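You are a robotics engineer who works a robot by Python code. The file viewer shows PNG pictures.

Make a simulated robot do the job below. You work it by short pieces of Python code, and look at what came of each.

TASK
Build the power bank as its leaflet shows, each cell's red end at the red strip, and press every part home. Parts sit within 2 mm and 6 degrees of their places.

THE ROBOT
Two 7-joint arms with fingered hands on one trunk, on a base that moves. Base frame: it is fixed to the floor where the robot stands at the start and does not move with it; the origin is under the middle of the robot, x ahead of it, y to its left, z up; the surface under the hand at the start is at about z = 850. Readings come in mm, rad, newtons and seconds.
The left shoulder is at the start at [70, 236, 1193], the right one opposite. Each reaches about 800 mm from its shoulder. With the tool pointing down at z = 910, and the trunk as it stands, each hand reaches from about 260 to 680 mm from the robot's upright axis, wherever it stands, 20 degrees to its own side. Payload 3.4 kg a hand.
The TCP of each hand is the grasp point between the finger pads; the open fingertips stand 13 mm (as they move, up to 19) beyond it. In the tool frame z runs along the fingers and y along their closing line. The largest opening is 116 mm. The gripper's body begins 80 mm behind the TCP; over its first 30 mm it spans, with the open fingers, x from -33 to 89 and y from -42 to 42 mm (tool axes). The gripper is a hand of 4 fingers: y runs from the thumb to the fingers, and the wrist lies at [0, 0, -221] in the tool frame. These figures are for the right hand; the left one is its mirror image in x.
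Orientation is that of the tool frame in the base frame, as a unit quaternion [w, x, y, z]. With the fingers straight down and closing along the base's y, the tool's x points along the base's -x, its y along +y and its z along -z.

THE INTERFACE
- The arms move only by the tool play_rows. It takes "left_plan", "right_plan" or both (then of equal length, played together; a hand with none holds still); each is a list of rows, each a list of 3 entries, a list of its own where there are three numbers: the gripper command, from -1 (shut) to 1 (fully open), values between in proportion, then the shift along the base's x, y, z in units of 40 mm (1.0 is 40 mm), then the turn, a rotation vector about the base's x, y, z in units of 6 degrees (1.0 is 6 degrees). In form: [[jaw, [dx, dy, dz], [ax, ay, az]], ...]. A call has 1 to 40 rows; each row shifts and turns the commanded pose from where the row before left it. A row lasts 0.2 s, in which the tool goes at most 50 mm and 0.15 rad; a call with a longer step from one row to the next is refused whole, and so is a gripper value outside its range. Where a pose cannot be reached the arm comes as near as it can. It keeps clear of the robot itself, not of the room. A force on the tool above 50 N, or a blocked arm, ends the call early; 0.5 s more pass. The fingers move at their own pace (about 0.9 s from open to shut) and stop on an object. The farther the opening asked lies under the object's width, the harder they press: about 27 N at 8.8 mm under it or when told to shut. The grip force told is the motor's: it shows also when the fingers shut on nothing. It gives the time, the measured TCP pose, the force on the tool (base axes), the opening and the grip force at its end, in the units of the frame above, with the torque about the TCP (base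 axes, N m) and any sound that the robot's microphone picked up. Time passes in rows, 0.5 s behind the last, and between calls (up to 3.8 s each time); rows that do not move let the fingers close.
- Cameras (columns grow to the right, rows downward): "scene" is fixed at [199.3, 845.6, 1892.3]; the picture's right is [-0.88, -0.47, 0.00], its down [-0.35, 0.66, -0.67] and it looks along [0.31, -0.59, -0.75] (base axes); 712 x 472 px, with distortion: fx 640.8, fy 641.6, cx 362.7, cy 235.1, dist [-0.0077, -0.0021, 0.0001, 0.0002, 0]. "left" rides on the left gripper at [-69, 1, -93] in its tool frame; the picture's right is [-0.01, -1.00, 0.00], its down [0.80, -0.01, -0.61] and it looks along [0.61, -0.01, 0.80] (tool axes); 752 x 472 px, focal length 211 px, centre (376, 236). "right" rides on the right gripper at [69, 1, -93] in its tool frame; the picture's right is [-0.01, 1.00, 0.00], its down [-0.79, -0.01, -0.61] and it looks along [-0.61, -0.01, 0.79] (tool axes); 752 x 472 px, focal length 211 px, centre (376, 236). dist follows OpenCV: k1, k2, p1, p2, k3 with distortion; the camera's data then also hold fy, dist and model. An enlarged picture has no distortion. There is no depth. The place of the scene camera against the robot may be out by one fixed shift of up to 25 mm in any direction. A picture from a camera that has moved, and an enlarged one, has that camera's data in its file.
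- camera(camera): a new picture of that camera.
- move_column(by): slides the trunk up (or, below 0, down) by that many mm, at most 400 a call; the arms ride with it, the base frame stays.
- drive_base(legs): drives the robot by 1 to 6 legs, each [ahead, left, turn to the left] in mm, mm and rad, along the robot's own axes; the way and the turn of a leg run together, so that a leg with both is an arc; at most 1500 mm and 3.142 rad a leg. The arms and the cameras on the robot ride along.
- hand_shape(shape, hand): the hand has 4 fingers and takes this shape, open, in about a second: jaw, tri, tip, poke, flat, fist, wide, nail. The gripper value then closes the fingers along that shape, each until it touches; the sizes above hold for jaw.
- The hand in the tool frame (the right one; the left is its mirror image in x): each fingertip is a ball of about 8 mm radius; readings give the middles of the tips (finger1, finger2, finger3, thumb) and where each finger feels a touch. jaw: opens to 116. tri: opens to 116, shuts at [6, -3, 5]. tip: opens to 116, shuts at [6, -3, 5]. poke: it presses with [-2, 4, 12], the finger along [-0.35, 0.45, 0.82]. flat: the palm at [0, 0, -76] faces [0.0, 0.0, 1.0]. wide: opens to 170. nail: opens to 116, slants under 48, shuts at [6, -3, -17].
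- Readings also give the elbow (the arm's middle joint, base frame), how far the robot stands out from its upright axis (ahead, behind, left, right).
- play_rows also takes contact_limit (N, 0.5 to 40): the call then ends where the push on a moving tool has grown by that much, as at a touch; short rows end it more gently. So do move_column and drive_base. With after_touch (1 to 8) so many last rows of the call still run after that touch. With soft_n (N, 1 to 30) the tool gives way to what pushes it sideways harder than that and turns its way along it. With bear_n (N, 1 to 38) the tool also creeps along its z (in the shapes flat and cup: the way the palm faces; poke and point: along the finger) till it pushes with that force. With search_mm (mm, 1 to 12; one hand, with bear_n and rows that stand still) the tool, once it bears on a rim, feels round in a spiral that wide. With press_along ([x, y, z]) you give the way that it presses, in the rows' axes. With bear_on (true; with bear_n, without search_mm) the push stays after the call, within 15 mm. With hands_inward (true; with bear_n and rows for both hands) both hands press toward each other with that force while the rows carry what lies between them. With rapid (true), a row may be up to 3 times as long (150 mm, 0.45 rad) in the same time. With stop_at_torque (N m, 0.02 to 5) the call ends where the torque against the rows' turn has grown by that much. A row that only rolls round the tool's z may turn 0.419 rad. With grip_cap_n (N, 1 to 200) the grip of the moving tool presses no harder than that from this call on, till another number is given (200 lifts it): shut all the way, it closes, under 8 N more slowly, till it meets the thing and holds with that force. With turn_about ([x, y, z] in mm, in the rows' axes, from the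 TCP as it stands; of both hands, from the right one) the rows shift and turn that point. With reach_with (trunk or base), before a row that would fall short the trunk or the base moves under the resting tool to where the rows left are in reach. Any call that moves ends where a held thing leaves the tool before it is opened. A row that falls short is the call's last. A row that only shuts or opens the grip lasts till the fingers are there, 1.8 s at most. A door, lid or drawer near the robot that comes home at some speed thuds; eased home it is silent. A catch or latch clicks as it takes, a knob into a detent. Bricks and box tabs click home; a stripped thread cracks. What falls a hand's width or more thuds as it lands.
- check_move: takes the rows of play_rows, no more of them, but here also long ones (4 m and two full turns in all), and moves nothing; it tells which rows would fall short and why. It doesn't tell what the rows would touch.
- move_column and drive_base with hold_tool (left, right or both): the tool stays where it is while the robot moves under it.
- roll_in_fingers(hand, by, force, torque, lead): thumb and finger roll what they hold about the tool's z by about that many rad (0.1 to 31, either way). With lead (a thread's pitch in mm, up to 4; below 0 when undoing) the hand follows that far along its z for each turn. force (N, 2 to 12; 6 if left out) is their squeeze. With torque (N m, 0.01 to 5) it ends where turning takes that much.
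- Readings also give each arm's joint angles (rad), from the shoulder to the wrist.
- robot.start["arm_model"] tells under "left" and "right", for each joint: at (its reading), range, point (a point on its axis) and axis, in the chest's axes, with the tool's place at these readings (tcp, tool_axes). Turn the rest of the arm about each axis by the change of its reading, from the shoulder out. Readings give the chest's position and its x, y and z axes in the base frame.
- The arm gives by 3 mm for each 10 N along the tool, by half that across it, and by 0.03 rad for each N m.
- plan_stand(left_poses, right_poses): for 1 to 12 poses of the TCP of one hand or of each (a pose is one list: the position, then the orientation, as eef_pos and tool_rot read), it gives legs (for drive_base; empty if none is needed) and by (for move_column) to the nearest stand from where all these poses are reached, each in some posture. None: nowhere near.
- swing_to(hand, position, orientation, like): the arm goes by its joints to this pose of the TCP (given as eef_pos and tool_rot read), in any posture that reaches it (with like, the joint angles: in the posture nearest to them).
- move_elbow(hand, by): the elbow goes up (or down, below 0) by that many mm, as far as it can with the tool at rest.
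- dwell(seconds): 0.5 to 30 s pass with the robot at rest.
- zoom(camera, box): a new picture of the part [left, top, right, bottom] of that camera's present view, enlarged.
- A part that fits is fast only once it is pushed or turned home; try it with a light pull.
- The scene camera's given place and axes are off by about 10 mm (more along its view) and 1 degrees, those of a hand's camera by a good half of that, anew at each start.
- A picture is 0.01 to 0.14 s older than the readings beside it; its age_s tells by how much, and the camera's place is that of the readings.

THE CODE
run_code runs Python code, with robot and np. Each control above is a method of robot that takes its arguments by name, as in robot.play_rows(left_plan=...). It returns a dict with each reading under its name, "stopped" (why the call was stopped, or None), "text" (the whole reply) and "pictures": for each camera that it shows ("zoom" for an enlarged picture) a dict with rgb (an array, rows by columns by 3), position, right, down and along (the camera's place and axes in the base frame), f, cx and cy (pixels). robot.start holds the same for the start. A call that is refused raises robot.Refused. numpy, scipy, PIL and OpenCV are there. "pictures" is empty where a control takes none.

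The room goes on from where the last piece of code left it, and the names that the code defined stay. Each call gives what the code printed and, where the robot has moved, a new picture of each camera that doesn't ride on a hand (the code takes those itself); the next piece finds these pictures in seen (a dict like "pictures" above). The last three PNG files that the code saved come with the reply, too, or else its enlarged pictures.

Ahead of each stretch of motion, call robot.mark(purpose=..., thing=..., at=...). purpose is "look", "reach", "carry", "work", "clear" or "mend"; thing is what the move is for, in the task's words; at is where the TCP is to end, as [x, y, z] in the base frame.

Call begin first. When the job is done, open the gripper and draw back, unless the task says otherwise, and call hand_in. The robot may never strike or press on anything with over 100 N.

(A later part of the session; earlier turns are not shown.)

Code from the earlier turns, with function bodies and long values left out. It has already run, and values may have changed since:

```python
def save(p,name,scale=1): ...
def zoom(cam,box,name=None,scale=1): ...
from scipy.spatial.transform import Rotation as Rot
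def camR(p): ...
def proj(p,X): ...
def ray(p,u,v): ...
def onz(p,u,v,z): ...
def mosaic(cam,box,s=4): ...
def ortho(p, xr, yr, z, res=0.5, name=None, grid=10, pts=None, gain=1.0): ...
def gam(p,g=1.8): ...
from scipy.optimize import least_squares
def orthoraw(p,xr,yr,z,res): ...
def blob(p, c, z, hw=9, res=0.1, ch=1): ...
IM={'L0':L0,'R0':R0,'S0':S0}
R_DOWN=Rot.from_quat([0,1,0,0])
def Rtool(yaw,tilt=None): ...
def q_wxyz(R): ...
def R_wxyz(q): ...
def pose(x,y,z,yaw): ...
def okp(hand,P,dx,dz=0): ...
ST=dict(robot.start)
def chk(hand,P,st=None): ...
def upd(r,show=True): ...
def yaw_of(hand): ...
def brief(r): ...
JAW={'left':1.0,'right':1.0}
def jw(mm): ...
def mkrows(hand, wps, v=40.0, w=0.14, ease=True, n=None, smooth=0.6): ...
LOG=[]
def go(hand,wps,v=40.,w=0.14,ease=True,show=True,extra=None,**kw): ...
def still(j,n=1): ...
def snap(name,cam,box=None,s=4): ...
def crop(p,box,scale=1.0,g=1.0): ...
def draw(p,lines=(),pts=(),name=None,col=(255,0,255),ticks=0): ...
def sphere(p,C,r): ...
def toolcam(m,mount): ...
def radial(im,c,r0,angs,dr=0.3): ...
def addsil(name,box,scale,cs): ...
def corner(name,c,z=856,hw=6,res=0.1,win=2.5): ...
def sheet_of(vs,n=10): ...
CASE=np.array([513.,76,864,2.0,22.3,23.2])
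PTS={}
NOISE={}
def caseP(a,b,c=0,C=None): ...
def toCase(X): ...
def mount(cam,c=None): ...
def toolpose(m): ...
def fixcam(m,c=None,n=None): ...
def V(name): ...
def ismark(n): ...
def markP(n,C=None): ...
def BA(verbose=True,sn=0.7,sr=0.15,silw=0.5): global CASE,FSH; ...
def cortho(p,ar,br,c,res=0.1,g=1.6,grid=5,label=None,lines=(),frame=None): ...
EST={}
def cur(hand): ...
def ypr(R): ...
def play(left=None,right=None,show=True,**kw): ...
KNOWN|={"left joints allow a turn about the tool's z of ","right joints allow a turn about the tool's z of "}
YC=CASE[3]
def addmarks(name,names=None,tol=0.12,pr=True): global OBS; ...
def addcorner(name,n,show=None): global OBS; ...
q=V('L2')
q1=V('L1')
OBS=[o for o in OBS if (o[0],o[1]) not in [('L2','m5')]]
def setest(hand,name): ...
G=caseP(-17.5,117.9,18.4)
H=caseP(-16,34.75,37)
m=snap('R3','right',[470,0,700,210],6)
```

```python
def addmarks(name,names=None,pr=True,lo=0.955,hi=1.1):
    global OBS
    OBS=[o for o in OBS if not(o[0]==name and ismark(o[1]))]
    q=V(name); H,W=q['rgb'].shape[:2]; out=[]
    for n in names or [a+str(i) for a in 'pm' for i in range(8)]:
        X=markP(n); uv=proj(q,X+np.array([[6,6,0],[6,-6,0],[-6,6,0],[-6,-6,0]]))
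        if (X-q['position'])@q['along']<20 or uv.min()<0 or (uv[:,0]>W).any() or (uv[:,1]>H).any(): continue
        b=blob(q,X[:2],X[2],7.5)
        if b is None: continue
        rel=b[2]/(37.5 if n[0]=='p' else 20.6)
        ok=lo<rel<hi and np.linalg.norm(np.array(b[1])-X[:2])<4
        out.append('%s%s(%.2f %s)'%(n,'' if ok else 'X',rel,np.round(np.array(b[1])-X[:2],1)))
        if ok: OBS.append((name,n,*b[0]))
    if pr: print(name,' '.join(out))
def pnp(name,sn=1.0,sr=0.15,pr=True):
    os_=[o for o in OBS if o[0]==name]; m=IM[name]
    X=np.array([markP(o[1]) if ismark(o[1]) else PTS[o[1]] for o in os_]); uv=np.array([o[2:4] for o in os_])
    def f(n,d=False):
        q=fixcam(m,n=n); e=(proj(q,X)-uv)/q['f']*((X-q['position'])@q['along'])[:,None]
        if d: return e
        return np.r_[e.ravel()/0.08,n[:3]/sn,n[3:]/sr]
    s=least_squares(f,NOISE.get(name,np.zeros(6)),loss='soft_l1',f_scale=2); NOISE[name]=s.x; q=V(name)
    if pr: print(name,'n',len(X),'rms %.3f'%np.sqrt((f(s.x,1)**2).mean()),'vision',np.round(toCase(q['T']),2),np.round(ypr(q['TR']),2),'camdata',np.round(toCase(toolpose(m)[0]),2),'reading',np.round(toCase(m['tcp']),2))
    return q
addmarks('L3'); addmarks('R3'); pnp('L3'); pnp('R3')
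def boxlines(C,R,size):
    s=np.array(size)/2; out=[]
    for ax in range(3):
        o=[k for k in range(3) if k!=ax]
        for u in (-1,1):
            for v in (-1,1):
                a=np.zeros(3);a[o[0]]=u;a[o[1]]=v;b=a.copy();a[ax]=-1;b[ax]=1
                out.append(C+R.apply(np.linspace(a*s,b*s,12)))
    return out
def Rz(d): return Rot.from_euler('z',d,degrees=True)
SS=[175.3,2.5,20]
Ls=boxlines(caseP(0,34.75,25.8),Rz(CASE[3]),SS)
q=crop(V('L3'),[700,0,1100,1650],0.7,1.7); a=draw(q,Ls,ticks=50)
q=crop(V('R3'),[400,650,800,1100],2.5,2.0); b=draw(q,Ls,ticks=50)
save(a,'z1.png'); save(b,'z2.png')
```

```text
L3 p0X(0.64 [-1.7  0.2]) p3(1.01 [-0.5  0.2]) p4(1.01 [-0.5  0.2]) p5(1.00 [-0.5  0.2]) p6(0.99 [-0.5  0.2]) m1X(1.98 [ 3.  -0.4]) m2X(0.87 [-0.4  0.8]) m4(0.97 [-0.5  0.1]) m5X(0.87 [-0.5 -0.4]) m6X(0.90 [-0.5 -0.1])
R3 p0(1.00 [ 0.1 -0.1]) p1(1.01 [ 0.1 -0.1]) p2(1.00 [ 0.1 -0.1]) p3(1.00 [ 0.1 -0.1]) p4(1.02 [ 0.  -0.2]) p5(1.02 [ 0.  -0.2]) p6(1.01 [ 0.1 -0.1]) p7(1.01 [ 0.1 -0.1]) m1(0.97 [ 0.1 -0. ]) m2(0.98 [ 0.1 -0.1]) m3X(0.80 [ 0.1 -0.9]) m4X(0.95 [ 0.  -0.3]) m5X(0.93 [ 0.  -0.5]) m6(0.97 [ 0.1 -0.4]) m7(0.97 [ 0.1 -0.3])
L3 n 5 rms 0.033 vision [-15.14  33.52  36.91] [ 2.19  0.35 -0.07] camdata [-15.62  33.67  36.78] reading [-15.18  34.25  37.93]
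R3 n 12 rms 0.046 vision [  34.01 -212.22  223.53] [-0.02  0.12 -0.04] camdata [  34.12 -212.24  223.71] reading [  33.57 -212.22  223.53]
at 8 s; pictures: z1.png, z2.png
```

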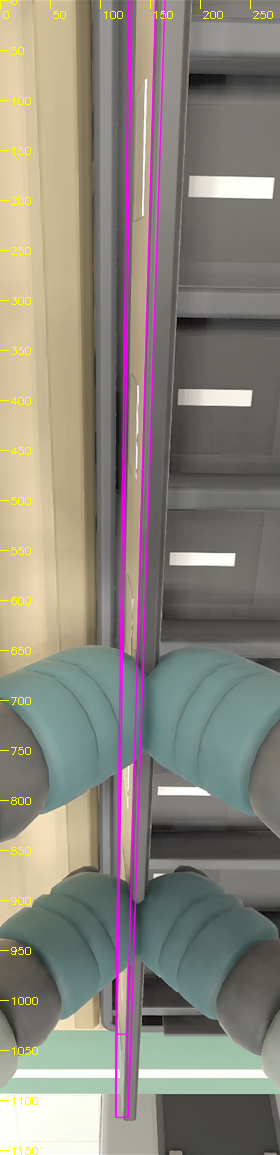

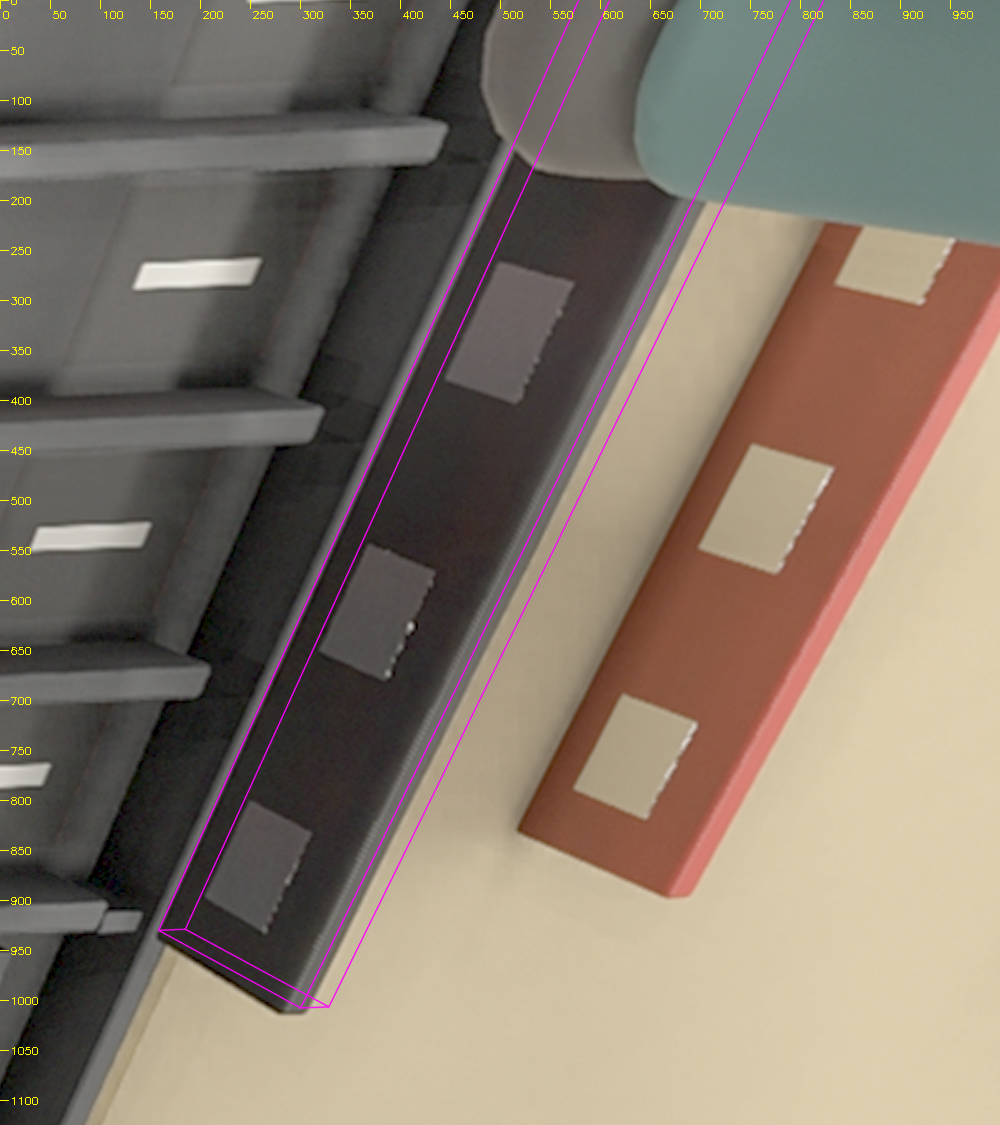

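```python
QR=q
Q1=crop(V('L3'),[780,0,1020,300],2,1.5); Q2=crop(V('L3'),[780,620,1020,920],2,1.5); Q3=crop(V('L3'),[820,1420,980,1620],3,1.5)
save(np.hstack([draw(x,ticks=50) for x in (Q1,Q2,Q3)]),'z1.png')
```

```text
at 8 s; pictures: z1.png
```

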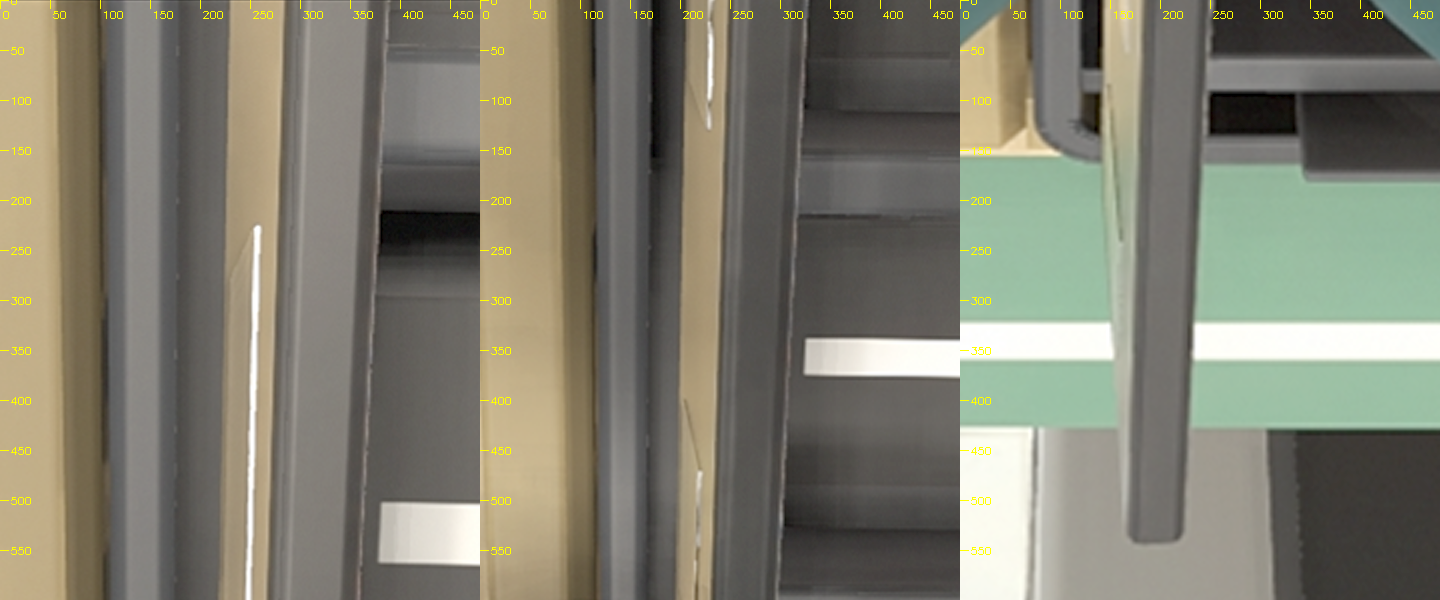

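```python
def fitpose(obs,C0,R0,sp=3.0,sr=3.0,pr=True):
    # obs: (view, modelpoint, (u,v)) or (view, (p,q) edge, (u,v)); residuals in mm
    def f(x,d=False):
        R=Rot.from_rotvec(np.radians(x[3:]))*R0; C=C0+x[:3]; r=[]
        for q,M,uv in obs:
            M=np.array(M,float); dd=ray(q,*uv)
            if M.ndim==1:
                w=C+R.apply(M)-q['position']; a=np.cross(dd,q['down']); a/=np.linalg.norm(a); b=np.cross(dd,a); r+=[w@a,w@b]
            else:
                P=C+R.apply(M); n=np.cross(P[1]-P[0],dd); n/=np.linalg.norm(n); r.append((P[0]-q['position'])@n)
        if d: return np.array(r)
        return np.r_[np.array(r)/0.15,x[:3]/sp,x[3:]/sr]
    s=least_squares(f,np.zeros(6),loss='soft_l1',f_scale=2); x=s.x
    C=C0+x[:3]; R=Rot.from_rotvec(np.radians(x[3:]))*R0
    if pr:
        sd=np.sqrt(np.diag(np.linalg.inv(s.jac.T@s.jac)))
        print('pos(case)',np.round(toCase(C),2),'ypr(case)',np.round((Rz(-CASE[3])*R).as_euler('ZYX',degrees=True),2),'sd',np.round(sd,2)); print(' res',np.round(f(x,1),2))
    return C,R
hx,hy,hz=87.65,1.25,10
def EA(y,z): return ([-hx,y*hy,z*hz],[hx,y*hy,z*hz])
obs=[(QR,[hx,-hy,-hz],(157,937)),(QR,[hx,-hy,hz],(283,1013)),(QR,[hx,hy,hz],(306,1012)),(QR,EA(1,1),(706,203)),(QR,EA(-1,-1),(516,150)),
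 (Q1,EA(1,-1),(228,20)),(Q1,EA(1,1),(282,20)),(Q1,EA(-1,1),(387,20)),(Q2,EA(1,-1),(197,580)),(Q2,EA(1,1),(234,580)),(Q2,EA(-1,1),(296,580)),
 (Q3,[-hx,hy,hz],(168,543)),(Q3,[-hx,-hy,hz],(222,543))]
Cs,Rs=fitpose(obs,caseP(0,34.75,25.8),Rz(CASE[3]))
print('bottom ends',np.round(toCase(Cs+Rs.apply([[-hx,0,-hz],[hx,0,-hz]])),2))
q=V('L3'); print('strip top in tool',np.round(q['TR'].inv().apply(Cs+Rs.apply([0,0,hz])-q['T']),2))
```

```text
pos(case) [ 0.2  33.68 26.58] ypr(case) [-0.17  0.05  3.86] sd [0.12 0.06 0.1  0.35 0.09 0.05]
 res [ 0.13  0.22  0.1  -0.03 -0.34 -0.17  0.23 -0.24  0.06 -0.22  0.05  0.18
 -0.04 -0.01 -0.03 -0.06 -0.01  0.08]
bottom ends [[-87.45  34.61  16.68]
 [ 87.85  34.1   16.53]]
strip top in tool [-15.35  -0.59   0.26]
at 8 s; pictures: none, as the robot has not moved
```

```python
setest('left','L3')
HELD={}
def sethold(hand,C,R):
    T,TR=cur(hand); HELD[hand]=(TR.inv().apply(C-T),TR.inv()*R)
def toolfor(hand,C,R):
    c,r=HELD[hand]; TR=R*r.inv(); return C-TR.apply(c),TR
def heldpose(hand,T=None,TR=None):
    if T is None: T,TR=cur(hand)
    c,r=HELD[hand]; return T+TR.apply(c),TR*r
sethold('left',Cs,Rs)
T,TR=toolfor('left',caseP(0,34.75,21.5),Rz(CASE[3]))
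robot.mark(purpose='carry',thing='black strip',at=toolfor('left',caseP(0,34.75,10),Rz(CASE[3]))[0].tolist())
go('left',[(T,TR,None)],v=3,w=0.035,extra=still(-1,1))
def look(name,hand,box,s=5,marks=None,pr=True):
    snap(name,hand,box,s); addmarks(name,marks,pr); q=pnp(name); setest(hand,name); return q
q=look('L4','left',[330,0,560,330])
C,R=heldpose('left'); print('bottom ends',np.round(toCase(C+R.apply([[-hx,0,-hz],[hx,0,-hz]])),2),np.round((Rz(-CASE[3])*R).as_euler('ZYX',degrees=True),2))
draw(crop(q,[0,0,700,1650],0.75,1.5),boxlines(C,R,SS),name='z1.png')
snap('R4','right',[520,90,640,200],6); NOISE['R4']=NOISE['R3']; draw(crop(V('R4'),[0,0,720,660],1.6,1.8),boxlines(C,R,SS),name='z2.png')
```

```text
t=9.2 stopped=None
  left pos [494.8, 115.6, 894.5] ypr [ 2.29  0.19 -3.67] F [0.7, 0.0, 0.0] M [-0.01, 0.03, -0.01] open 10.8 grip 27.0 elbow [300.2, 369.2, 1126.9]
  * left_touch : [[-19.2, 0.8, 2.1], [18.6, 1.5, 1.7], [18.9, -2.2, 0.6], [-19.9, -2.3, 0.8]]
  * left joints allow a turn about the tool's z of : [2.443, -3.84]
  est left [495.6 114.2 893.3] case [-15.4  35.2  31.8] reading in case [-16.1  36.7  33. ]
L4 p0X(0.59 [-1.4 -1.8]) p3(1.04 [ 0.1 -1.6]) p4(1.03 [ 0.1 -1.5]) p5(1.02 [ 0.1 -1.5]) p6(1.02 [ 0.1 -1.4]) m1X(1.25 [3.6 6.5]) m2(0.98 [ 0.1 -1.5]) m4(0.97 [ 0.1 -1.5]) m5X(0.95 [ 0.1 -1.6]) m6(0.96 [ 0.  -1.4])
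L4 n 7 rms 0.021 vision [-16.01  35.04  32.59] [ 2.15  0.24 -3.61] camdata [-16.01  33.52  32.5 ] reading [-16.1   36.69  33.03]
bottom ends [[-88.28  34.91  12.17]
 [ 87.02  34.31  12.44]] [-0.2  -0.09  0.33]
at 9 s; pictures: scene, z1.png, z2.png
```

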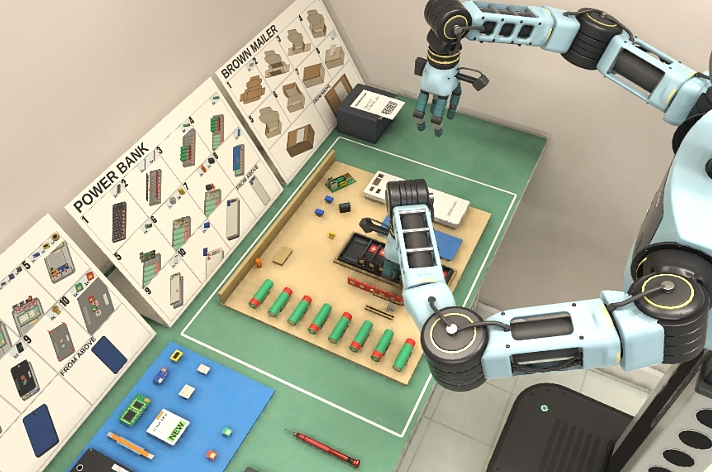

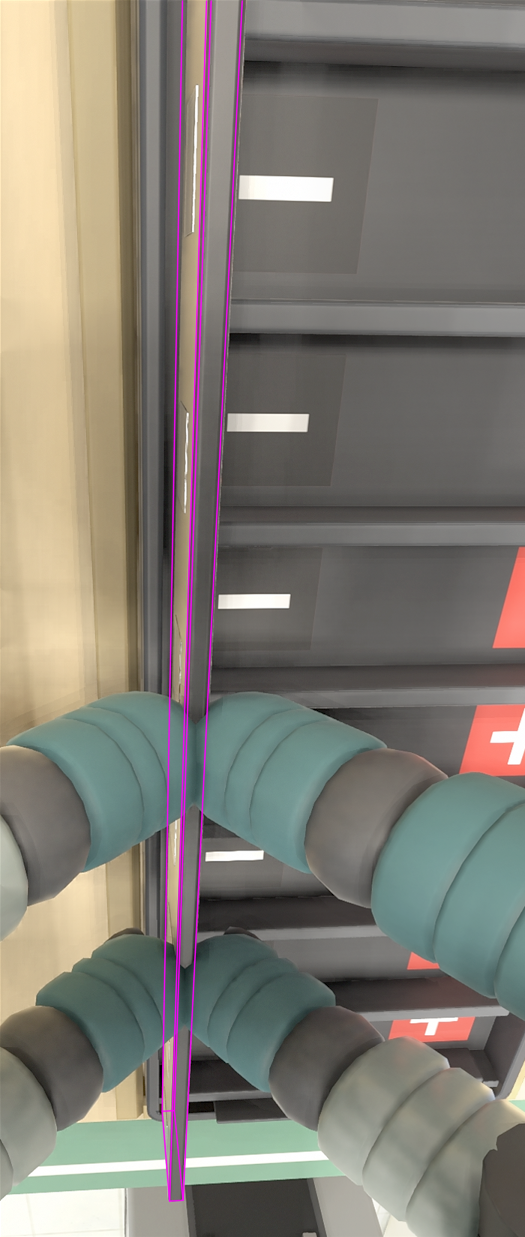

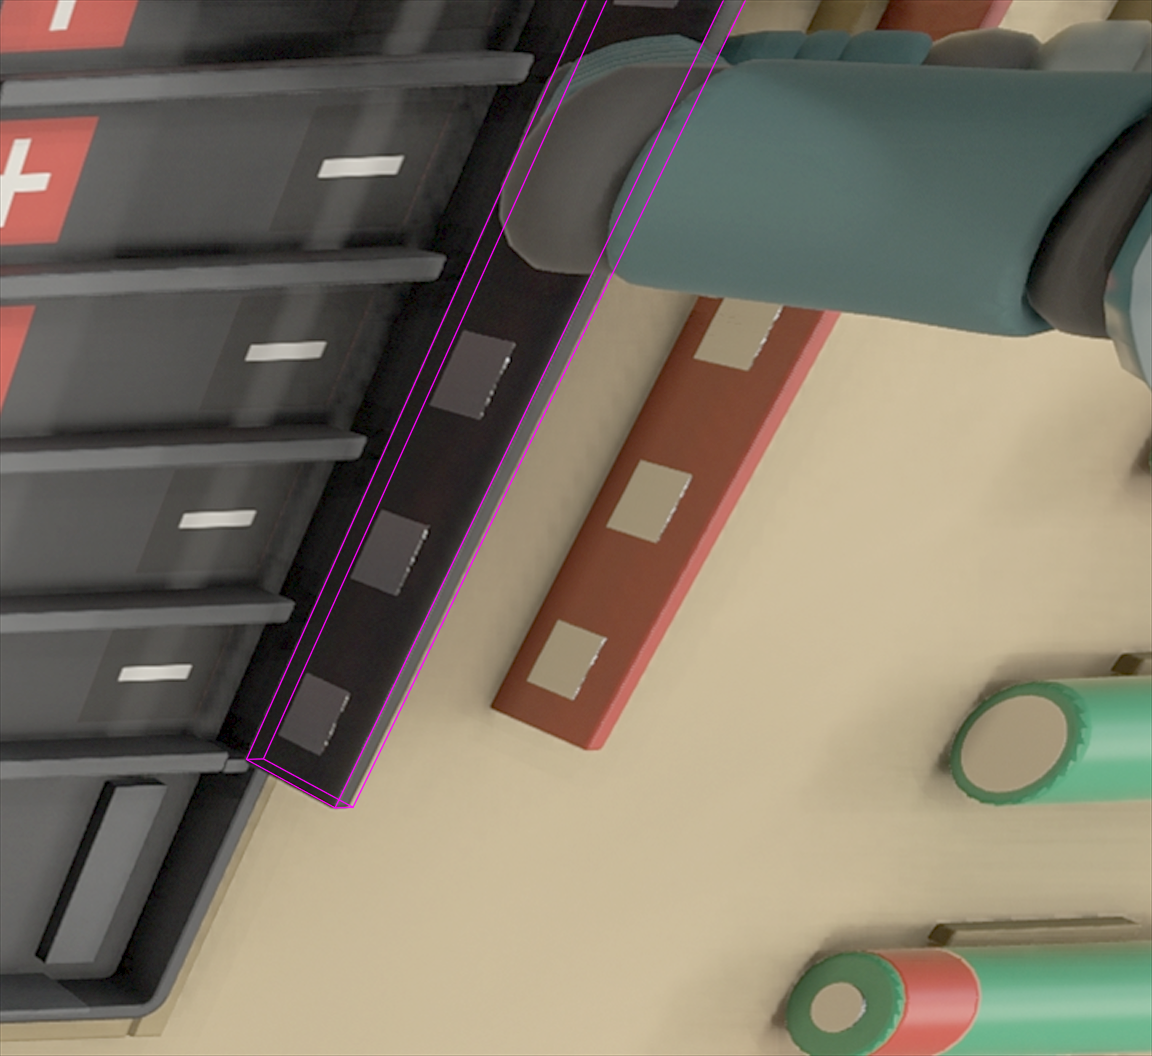

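```python
T1,TR=toolfor('left',caseP(0,34.8,21.2),Rz(CASE[3])); T2,_=toolfor('left',caseP(0,34.8,9.5),Rz(CASE[3]))
rows=mkrows('left',[(T1,TR,None)],v=1.5,ease=False)+[[-1,[0,0,(T2[2]-T1[2])/40/6],[0,0,0]] for _ in range(6)]
r=play(left=rows,contact_limit=5)
q=look('L5','left',[330,0,560,330],pr=False)
C,R=heldpose('left'); print('bottom ends',np.round(toCase(C+R.apply([[-hx,0,-hz],[hx,0,-hz]])),2),np.round((Rz(-CASE[3])*R).as_euler('ZYX',degrees=True),2))
draw(crop(q,[0,0,700,1650],0.75,1.5),boxlines(C,R,SS),name='z1.png')
snap('R4','right',[520,90,640,200],6); NOISE['R4']=NOISE['R3']; draw(crop(V('R4'),[0,0,720,660],1.6,1.8),boxlines(C,R,SS),name='z2.png')
```

```text
t=11.0 stopped=None
  left pos [495.5, 114.5, 882.0] ypr [ 2.74  0.32 -3.78] F [0.6, -0.8, 1.7] M [0.05, -0.01, 0.0] open 10.8 grip 26.5 elbow [300.0, 365.1, 1123.7]
  * left_touch : [[-19.2, 1.4, 1.5], [18.2, 1.5, 2.2], [18.8, -1.9, 1.2], [-18.7, -1.9, 1.8]]
  * left joints allow a turn about the tool's z of : [2.443, -3.84]
  est left [495.6 114.2 881.3] case [-15.4  35.3  19.8] reading in case [-15.4  35.6  20.5]
L5 n 5 rms 0.026 vision [-15.82  35.31  20.67] [ 2.6   0.2  -3.75] camdata [-15.84  34.19  19.68] reading [-15.44  35.56  20.53]
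bottom ends [[-88.06  34.55   0.2 ]
 [ 87.23  35.35   0.59]] [ 0.26 -0.13  0.19]
at 11 s; pictures: scene, z1.png, z2.png
```

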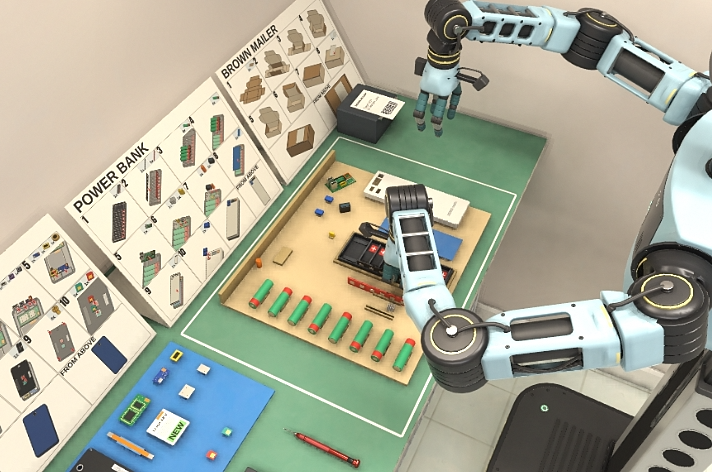

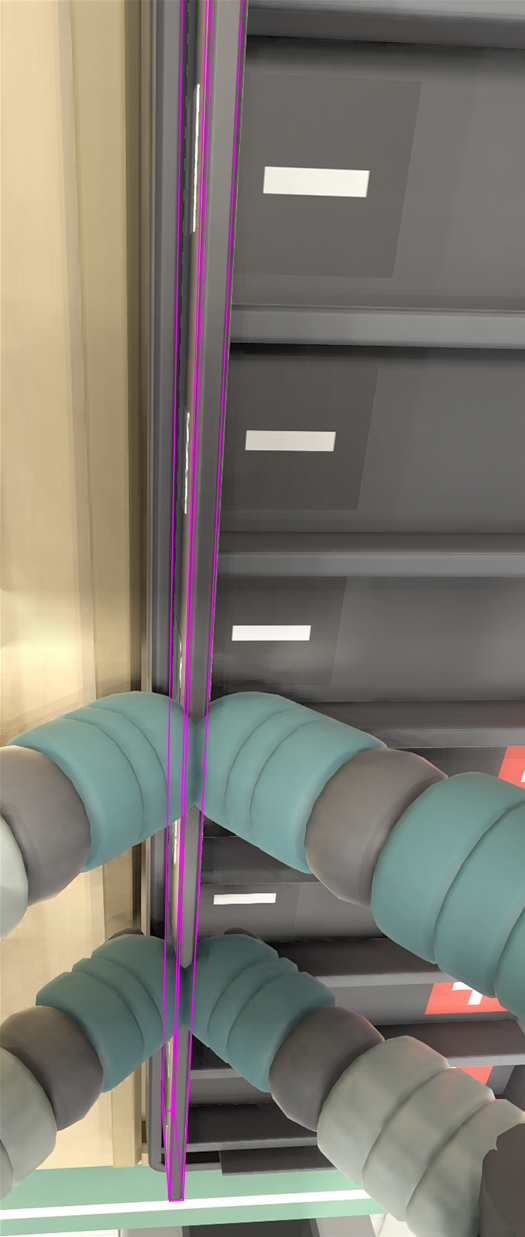

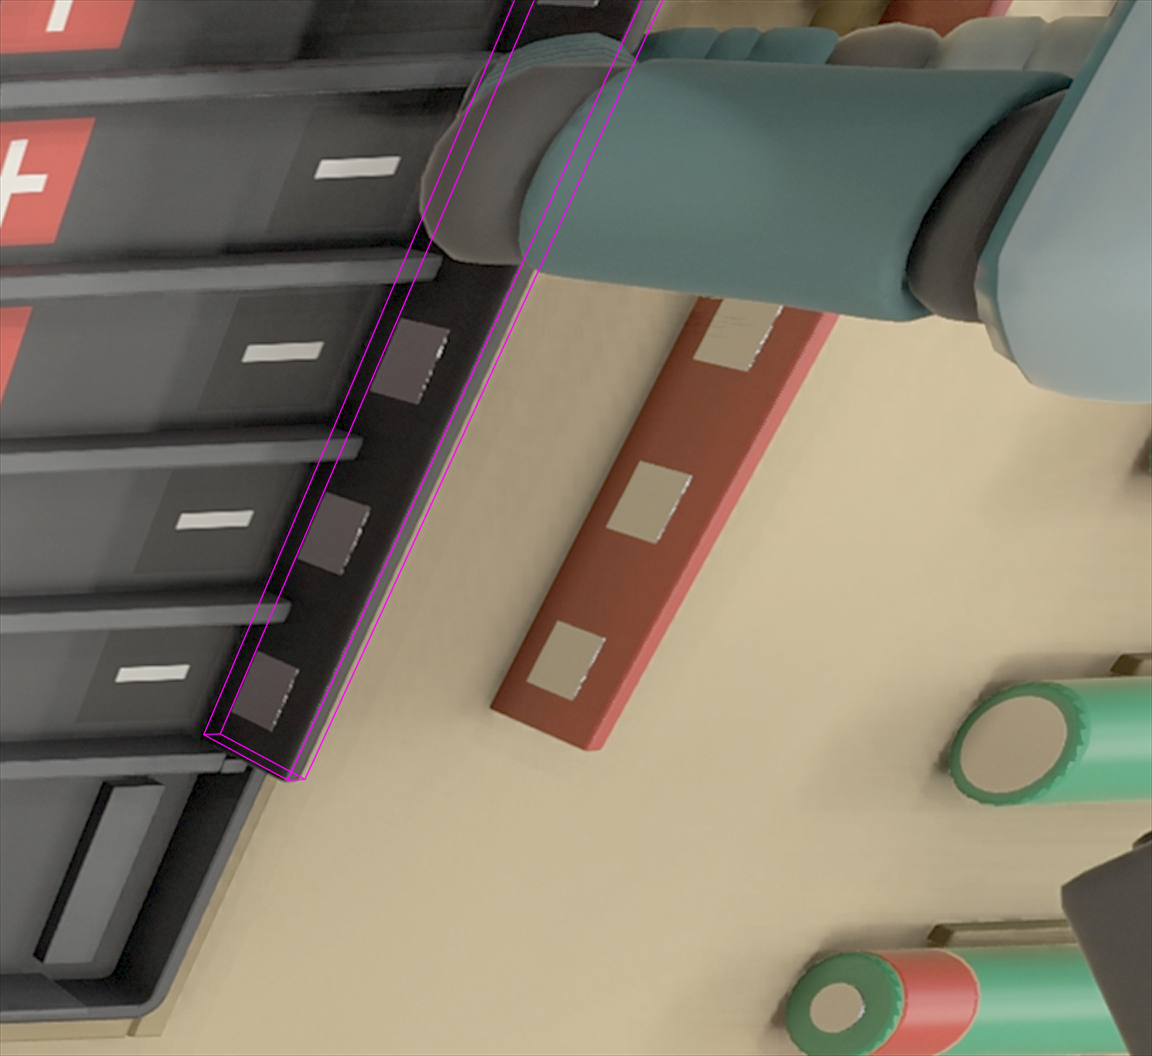

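```python
robot.mark(purpose='work',thing='black strip',at=(cur('left')[0]-[0,0,1]).tolist())
r=play(left=[[-1,[0,0,-1/40],[0,0,0]] for _ in range(6)]+still(-1,2),contact_limit=14)
print(r['text'][:400])
q=look('L5','left',[330,0,560,330],pr=False)
C,R=heldpose('left'); print('bottom ends',np.round(toCase(C+R.apply([[-hx,0,-hz],[hx,0,-hz]])),2),np.round((Rz(-CASE[3])*R).as_euler('ZYX',degrees=True),2))
Lseat=boxlines(caseP(0,34.75,10),Rz(CASE[3]),SS)
draw(crop(q,[0,0,700,1650],0.75,1.5),Lseat,name='z1.png')
snap('R4','right',[520,90,640,200],6); NOISE['R4']=NOISE['R3']; addmarks('R4'); draw(crop(V('R4'),[0,0,720,660],1.6,1.8),Lseat,name='z2.png')
```

```text
t=12.8 stopped=None
  left pos [495.7, 114.5, 880.6] ypr [ 2.75  0.09 -3.78] F [-1.9, 2.1, 12.7] M [0.02, 0.01, 0.03] open 10.7 grip 26.9 elbow [300.3, 366.0, 1119.6]
  * left_mean force : [-1.1, 2.32, 13.57]
  * left_touch : [[-19.4, 1.2, 1.8], [18.4, 1.2, 3.1], [18.6, -1.7, 0.7], [-18.5, -2.5, 0.8]]
  * right_mean force : [-0.19, -0.33, -0.35]
  * left joints allow a turn about the tool's z of : [2.443, -3.665]
  * heard : snap
  est left [495.7 114.5 880.6] case [-15.2  35.6  19.1] reading in case [-15.2  35.6  19.1]
time: 12.8
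left_eef_pos: [495.7, 114.5, 880.6]
left_tool_rot: [0.0, -0.024, 0.999, -0.033]
left_contact_force: [-1.9, 2.1, 12.7]
left_mean force: [-1.1, 2.32, 13.57]
left_moment: [0.02, 0.01, 0.03]
left_opening: 10.7
left_grip_force: 26.9
left_shape: jaw
left_fingertips: [[-19.5, 5.3, 0.7], [19.7, 5.9, 0.9], [19.8, -6.1, 0.6], [-19.2, -7.7, 0.9]]
left_touch: [[-19.4, 1.2, 1.8], [18.4, 1.2, 3.1], [
L5 n 4 rms 0.032 vision [-15.56  35.46  19.21] [ 2.67  0.1  -3.79] camdata [-15.23  35.28  18.17] reading [-15.24  35.56  19.13]
bottom ends [[-87.77  34.6   -1.38]
 [ 87.52  35.61  -0.68]] [ 0.33 -0.23  0.15]
R4 m4(0.98 [-0.4 -1. ]) m5(0.99 [-0.5 -0.9]) m6(1.01 [-0.6 -0.8]) m7(1.00 [-0.6 -0.8])
at 13 s; pictures: scene, z1.png, z2.png
```

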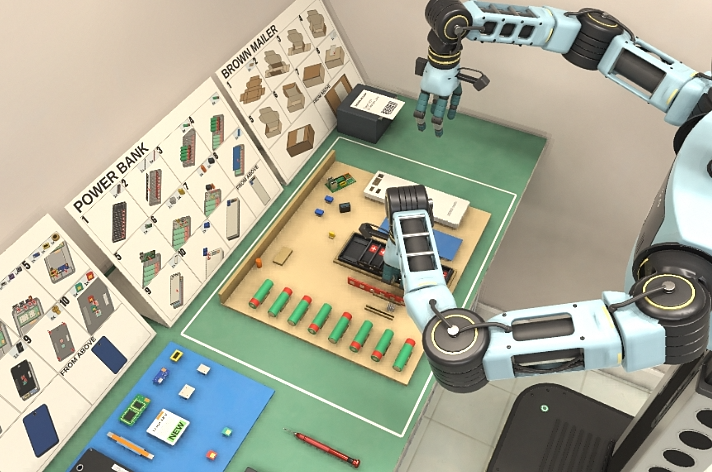

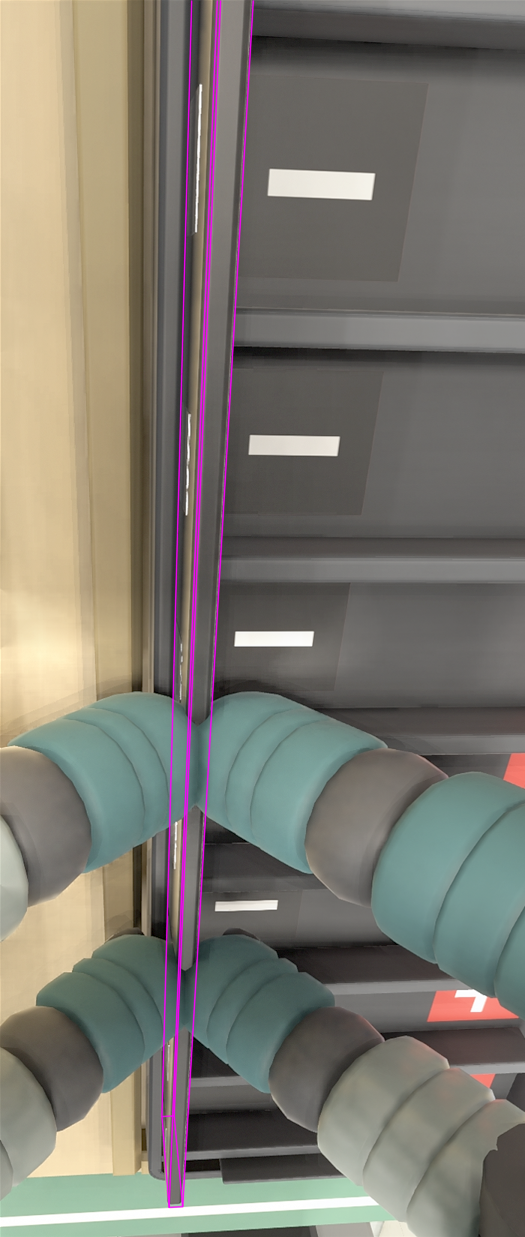

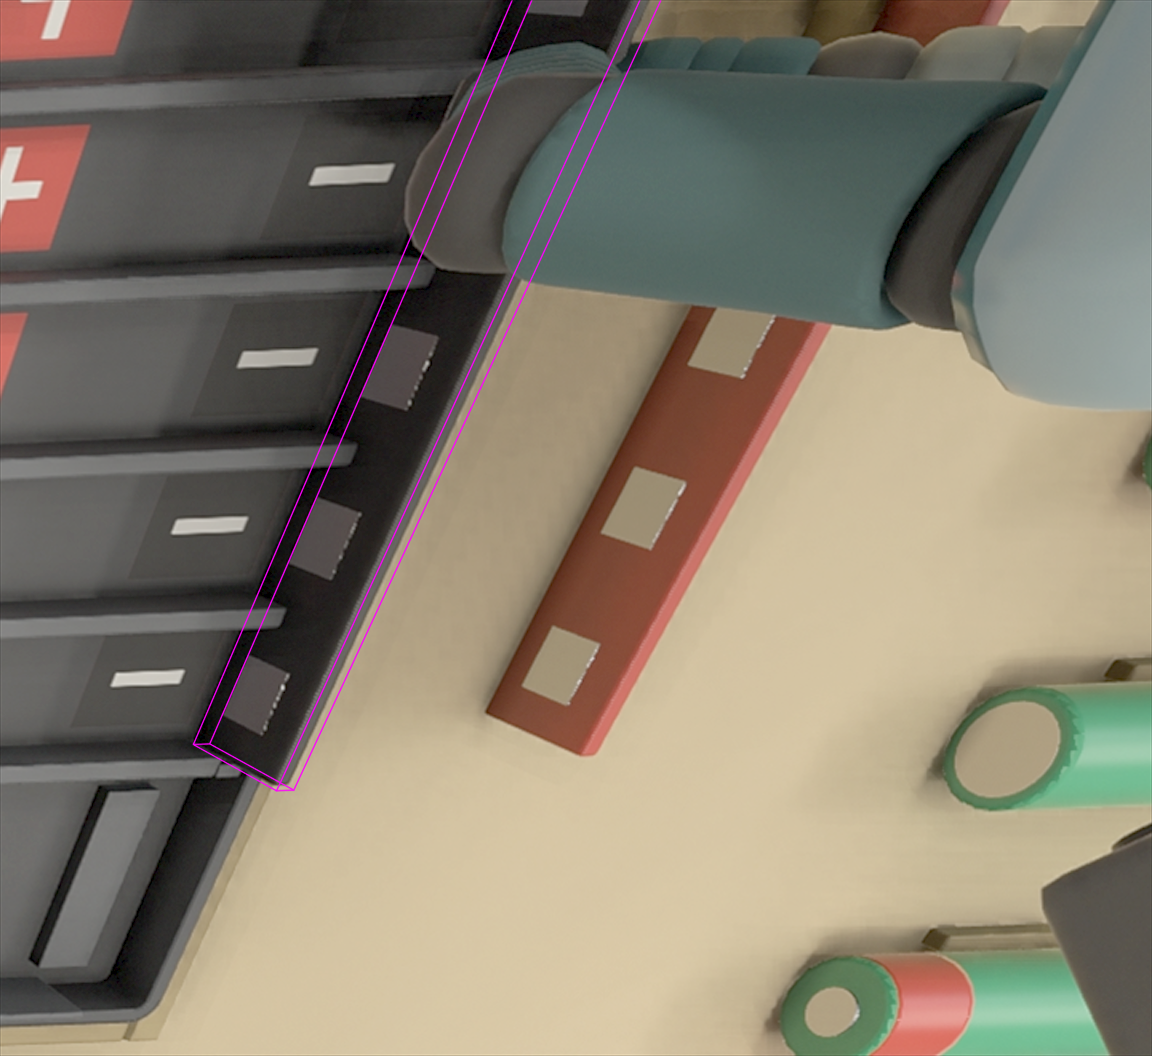

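```python
r=play(left=[[-1,[0,0,2.1/40],[0,0,0]] for _ in range(3)]+still(-1,2),contact_limit=None) if False else play(left=[[-1,[0,0,2.1/40],[0,0,0]] for _ in range(3)]+still(-1,2))
q=look('L6','left',[330,0,560,330],pr=False)
snap('R4','right',[520,90,640,200],6); NOISE['R4']=NOISE['R3']; addmarks('R4'); draw(crop(V('R4'),[0,0,720,660],1.6,1.8),Lseat,name='z2.png')
```

```text
t=13.9 stopped=None
  left pos [495.7, 114.6, 881.1] ypr [ 2.75  0.21 -3.78] F [0.6, 0.0, 2.1] M [0.01, -0.04, 0.05] open 10.9 grip 26.8 elbow [302.5, 364.4, 1120.3]
  * left_mean force : [0.0, -0.73, 2.43]
  * left_touch : [[-18.5, 0.1, 1.3], [19.0, 1.2, 1.5], [18.9, -1.4, 1.3], [-18.8, -1.6, 0.5]]
  * right_mean force : [0.02, 0.34, -0.23]
  * left joints allow a turn about the tool's z of : [2.443, -3.84]
  est left [495.7 114.6 881.1] case [-15.2  35.7  19.6] reading in case [-15.2  35.7  19.6]
L6 n 5 rms 0.029 vision [-15.61  35.58  19.64] [ 2.65  0.21 -3.77] camdata [-15.43  34.64  19.11] reading [-15.24  35.66  19.63]
R4 m4(0.99 [ 1.2 -0. ]) m5(1.00 [1.1 0.1]) m6(1.01 [1.1 0.2]) m7(1.01 [1.1 0.3])
at 14 s; pictures: scene, z2.png
```

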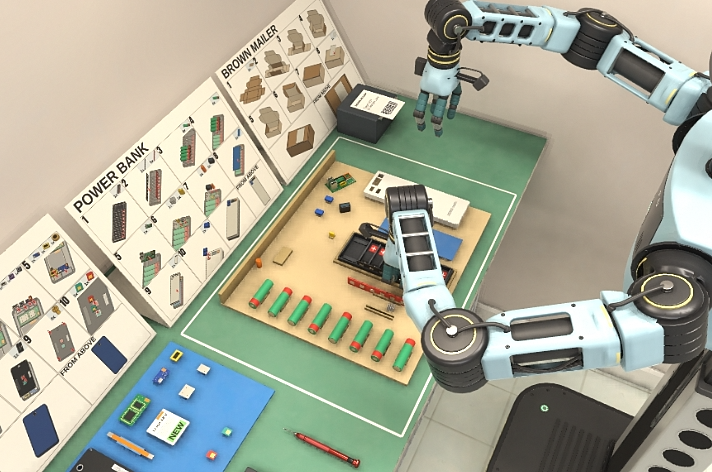

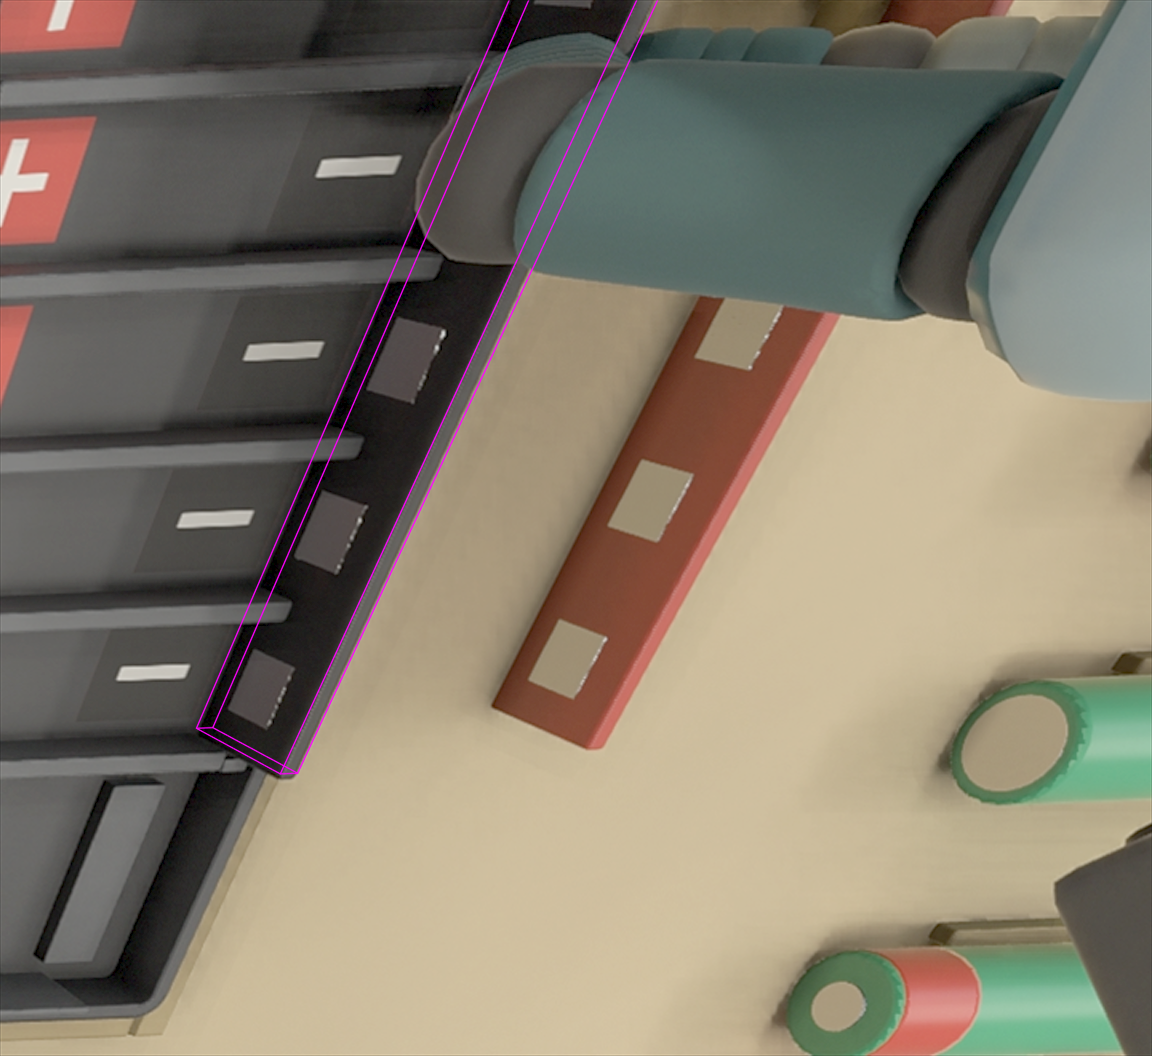

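```python
r=play(left=[[-1,[0,0,1.5/40],[0,0,0]] for _ in range(2)]+still(-1,2))
q=look('L7','left',[330,0,560,330],pr=False)
snap('R4','right',[520,90,640,200],6); NOISE['R4']=NOISE['R3']; draw(crop(V('R4'),[0,0,720,660],1.6,1.8),[],name='z2.png')
```

```text
t=14.9 stopped=None
  left pos [495.4, 115.4, 883.7] ypr [ 2.75  0.21 -3.78] F [0.5, 0.2, -0.9] M [-0.03, 0.0, 0.02] open 10.8 grip 27.5 elbow [298.6, 366.5, 1121.0]
  * left_mean force : [-0.19, -0.16, -0.26]
  * left_touch : [[-18.6, -0.3, 0.4], [18.9, 0.7, 2.8], [18.1, -1.6, 1.5], [-18.8, -1.3, 0.6]]
  * right_mean force : [-0.1, -0.03, -0.13]
  * left joints allow a turn about the tool's z of : [2.443, -3.84]
  * heard : pop
  est left [495.3 114.5 884.1] case [-15.6  35.6  22.6] reading in case [-15.5  36.5  22.2]
L7 n 5 rms 1.324 vision [-15.24  35.74  22.46] [ 2.34  0.42 -3.71] camdata [-16.53  36.46  20.7 ] reading [-15.51  36.47  22.23]
at 15 s; pictures: scene, z2.png
```

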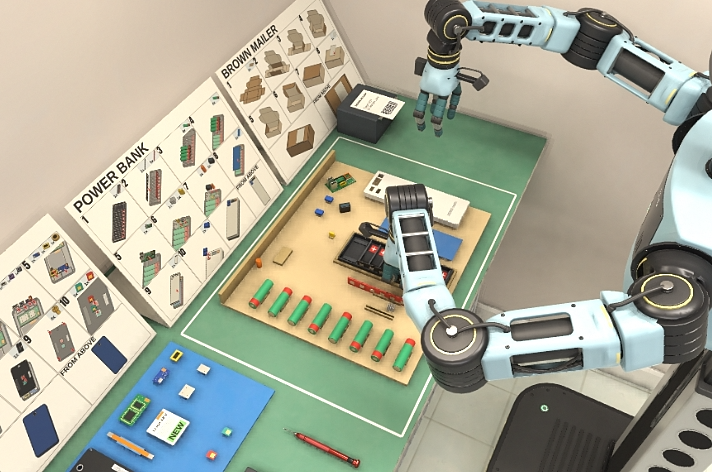

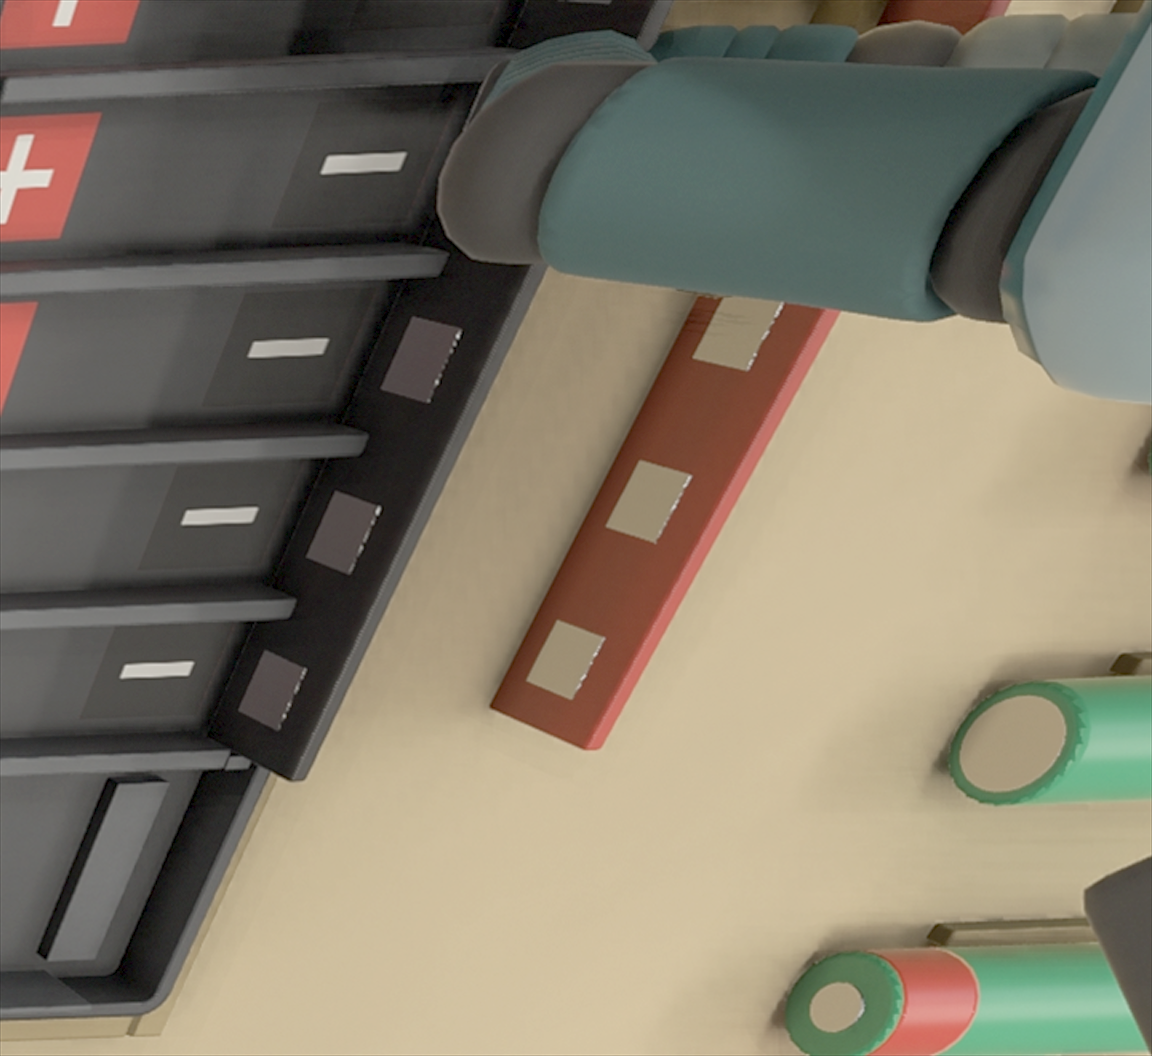

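```python
NOISE.pop('L7'); addmarks('L7',['p3','p4','p5','p6','m4','m5','m6']); q=pnp('L7'); setest('left','L7')
C,R=heldpose('left'); print('bottom ends',np.round(toCase(C+R.apply([[-hx,0,-hz],[hx,0,-hz]])),2),np.round((Rz(-CASE[3])*R).as_euler('ZYX',degrees=True),2))
a=draw(crop(q,[0,0,1100,1650],0.6,1.5),boxlines(C,R,SS)); b=draw(crop(V('L6'),[0,0,1100,1650],0.6,1.5),[])
save(np.hstack([a,b]),'z1.png')
snap('R5','right',[400,0,700,210],6); NOISE['R5']=NOISE['R3']; addmarks('R5')
v=addcorner('R5','shNR'); v=addcorner('R5','shFL')
save(gam(IM['R5'],1.5),'z2.png',0.7)
```

```text
L7 p3(0.96 [0.  1.9]) p4(0.99 [-0.5  1.9]) p5(0.98 [-0.8  1.9]) m4X(0.95 [-0.4  1.3]) m5X(0.93 [-0.8  1.3]) m6X(0.92 [-1.1  1.3])
L7 n 3 rms 0.042 vision [-15.51  35.78  22.46] [ 2.66  0.32 -3.85] camdata [-16.53  36.46  20.7 ] reading [-15.51  36.47  22.23]
bottom ends [[-87.8   34.91   2.15]
 [ 87.49  35.89   2.16]] [ 0.32 -0.    0.08]
R5 p1(1.01 [0.9 0.4]) p2(1.00 [0.9 0.5]) p3(1.01 [0.8 0.6]) p4(1.02 [0.8 0.7]) p5(1.02 [0.7 0.7]) p6(1.01 [0.7 0.7]) p7(1.01 [0.7 0.8]) m1(0.97 [0.8 0.5]) m2(0.99 [0.8 0.5]) m3(0.98 [0.8 0.8]) m4(0.99 [0.7 0.6]) m5(1.00 [0.7 0.7]) m6(1.01 [0.6 0.8]) m7(1.02 [0.6 0.9])
shNR [1.36 0.28]
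shFL [1.29 0.72]
at 15 s; pictures: z1.png, z2.png
```

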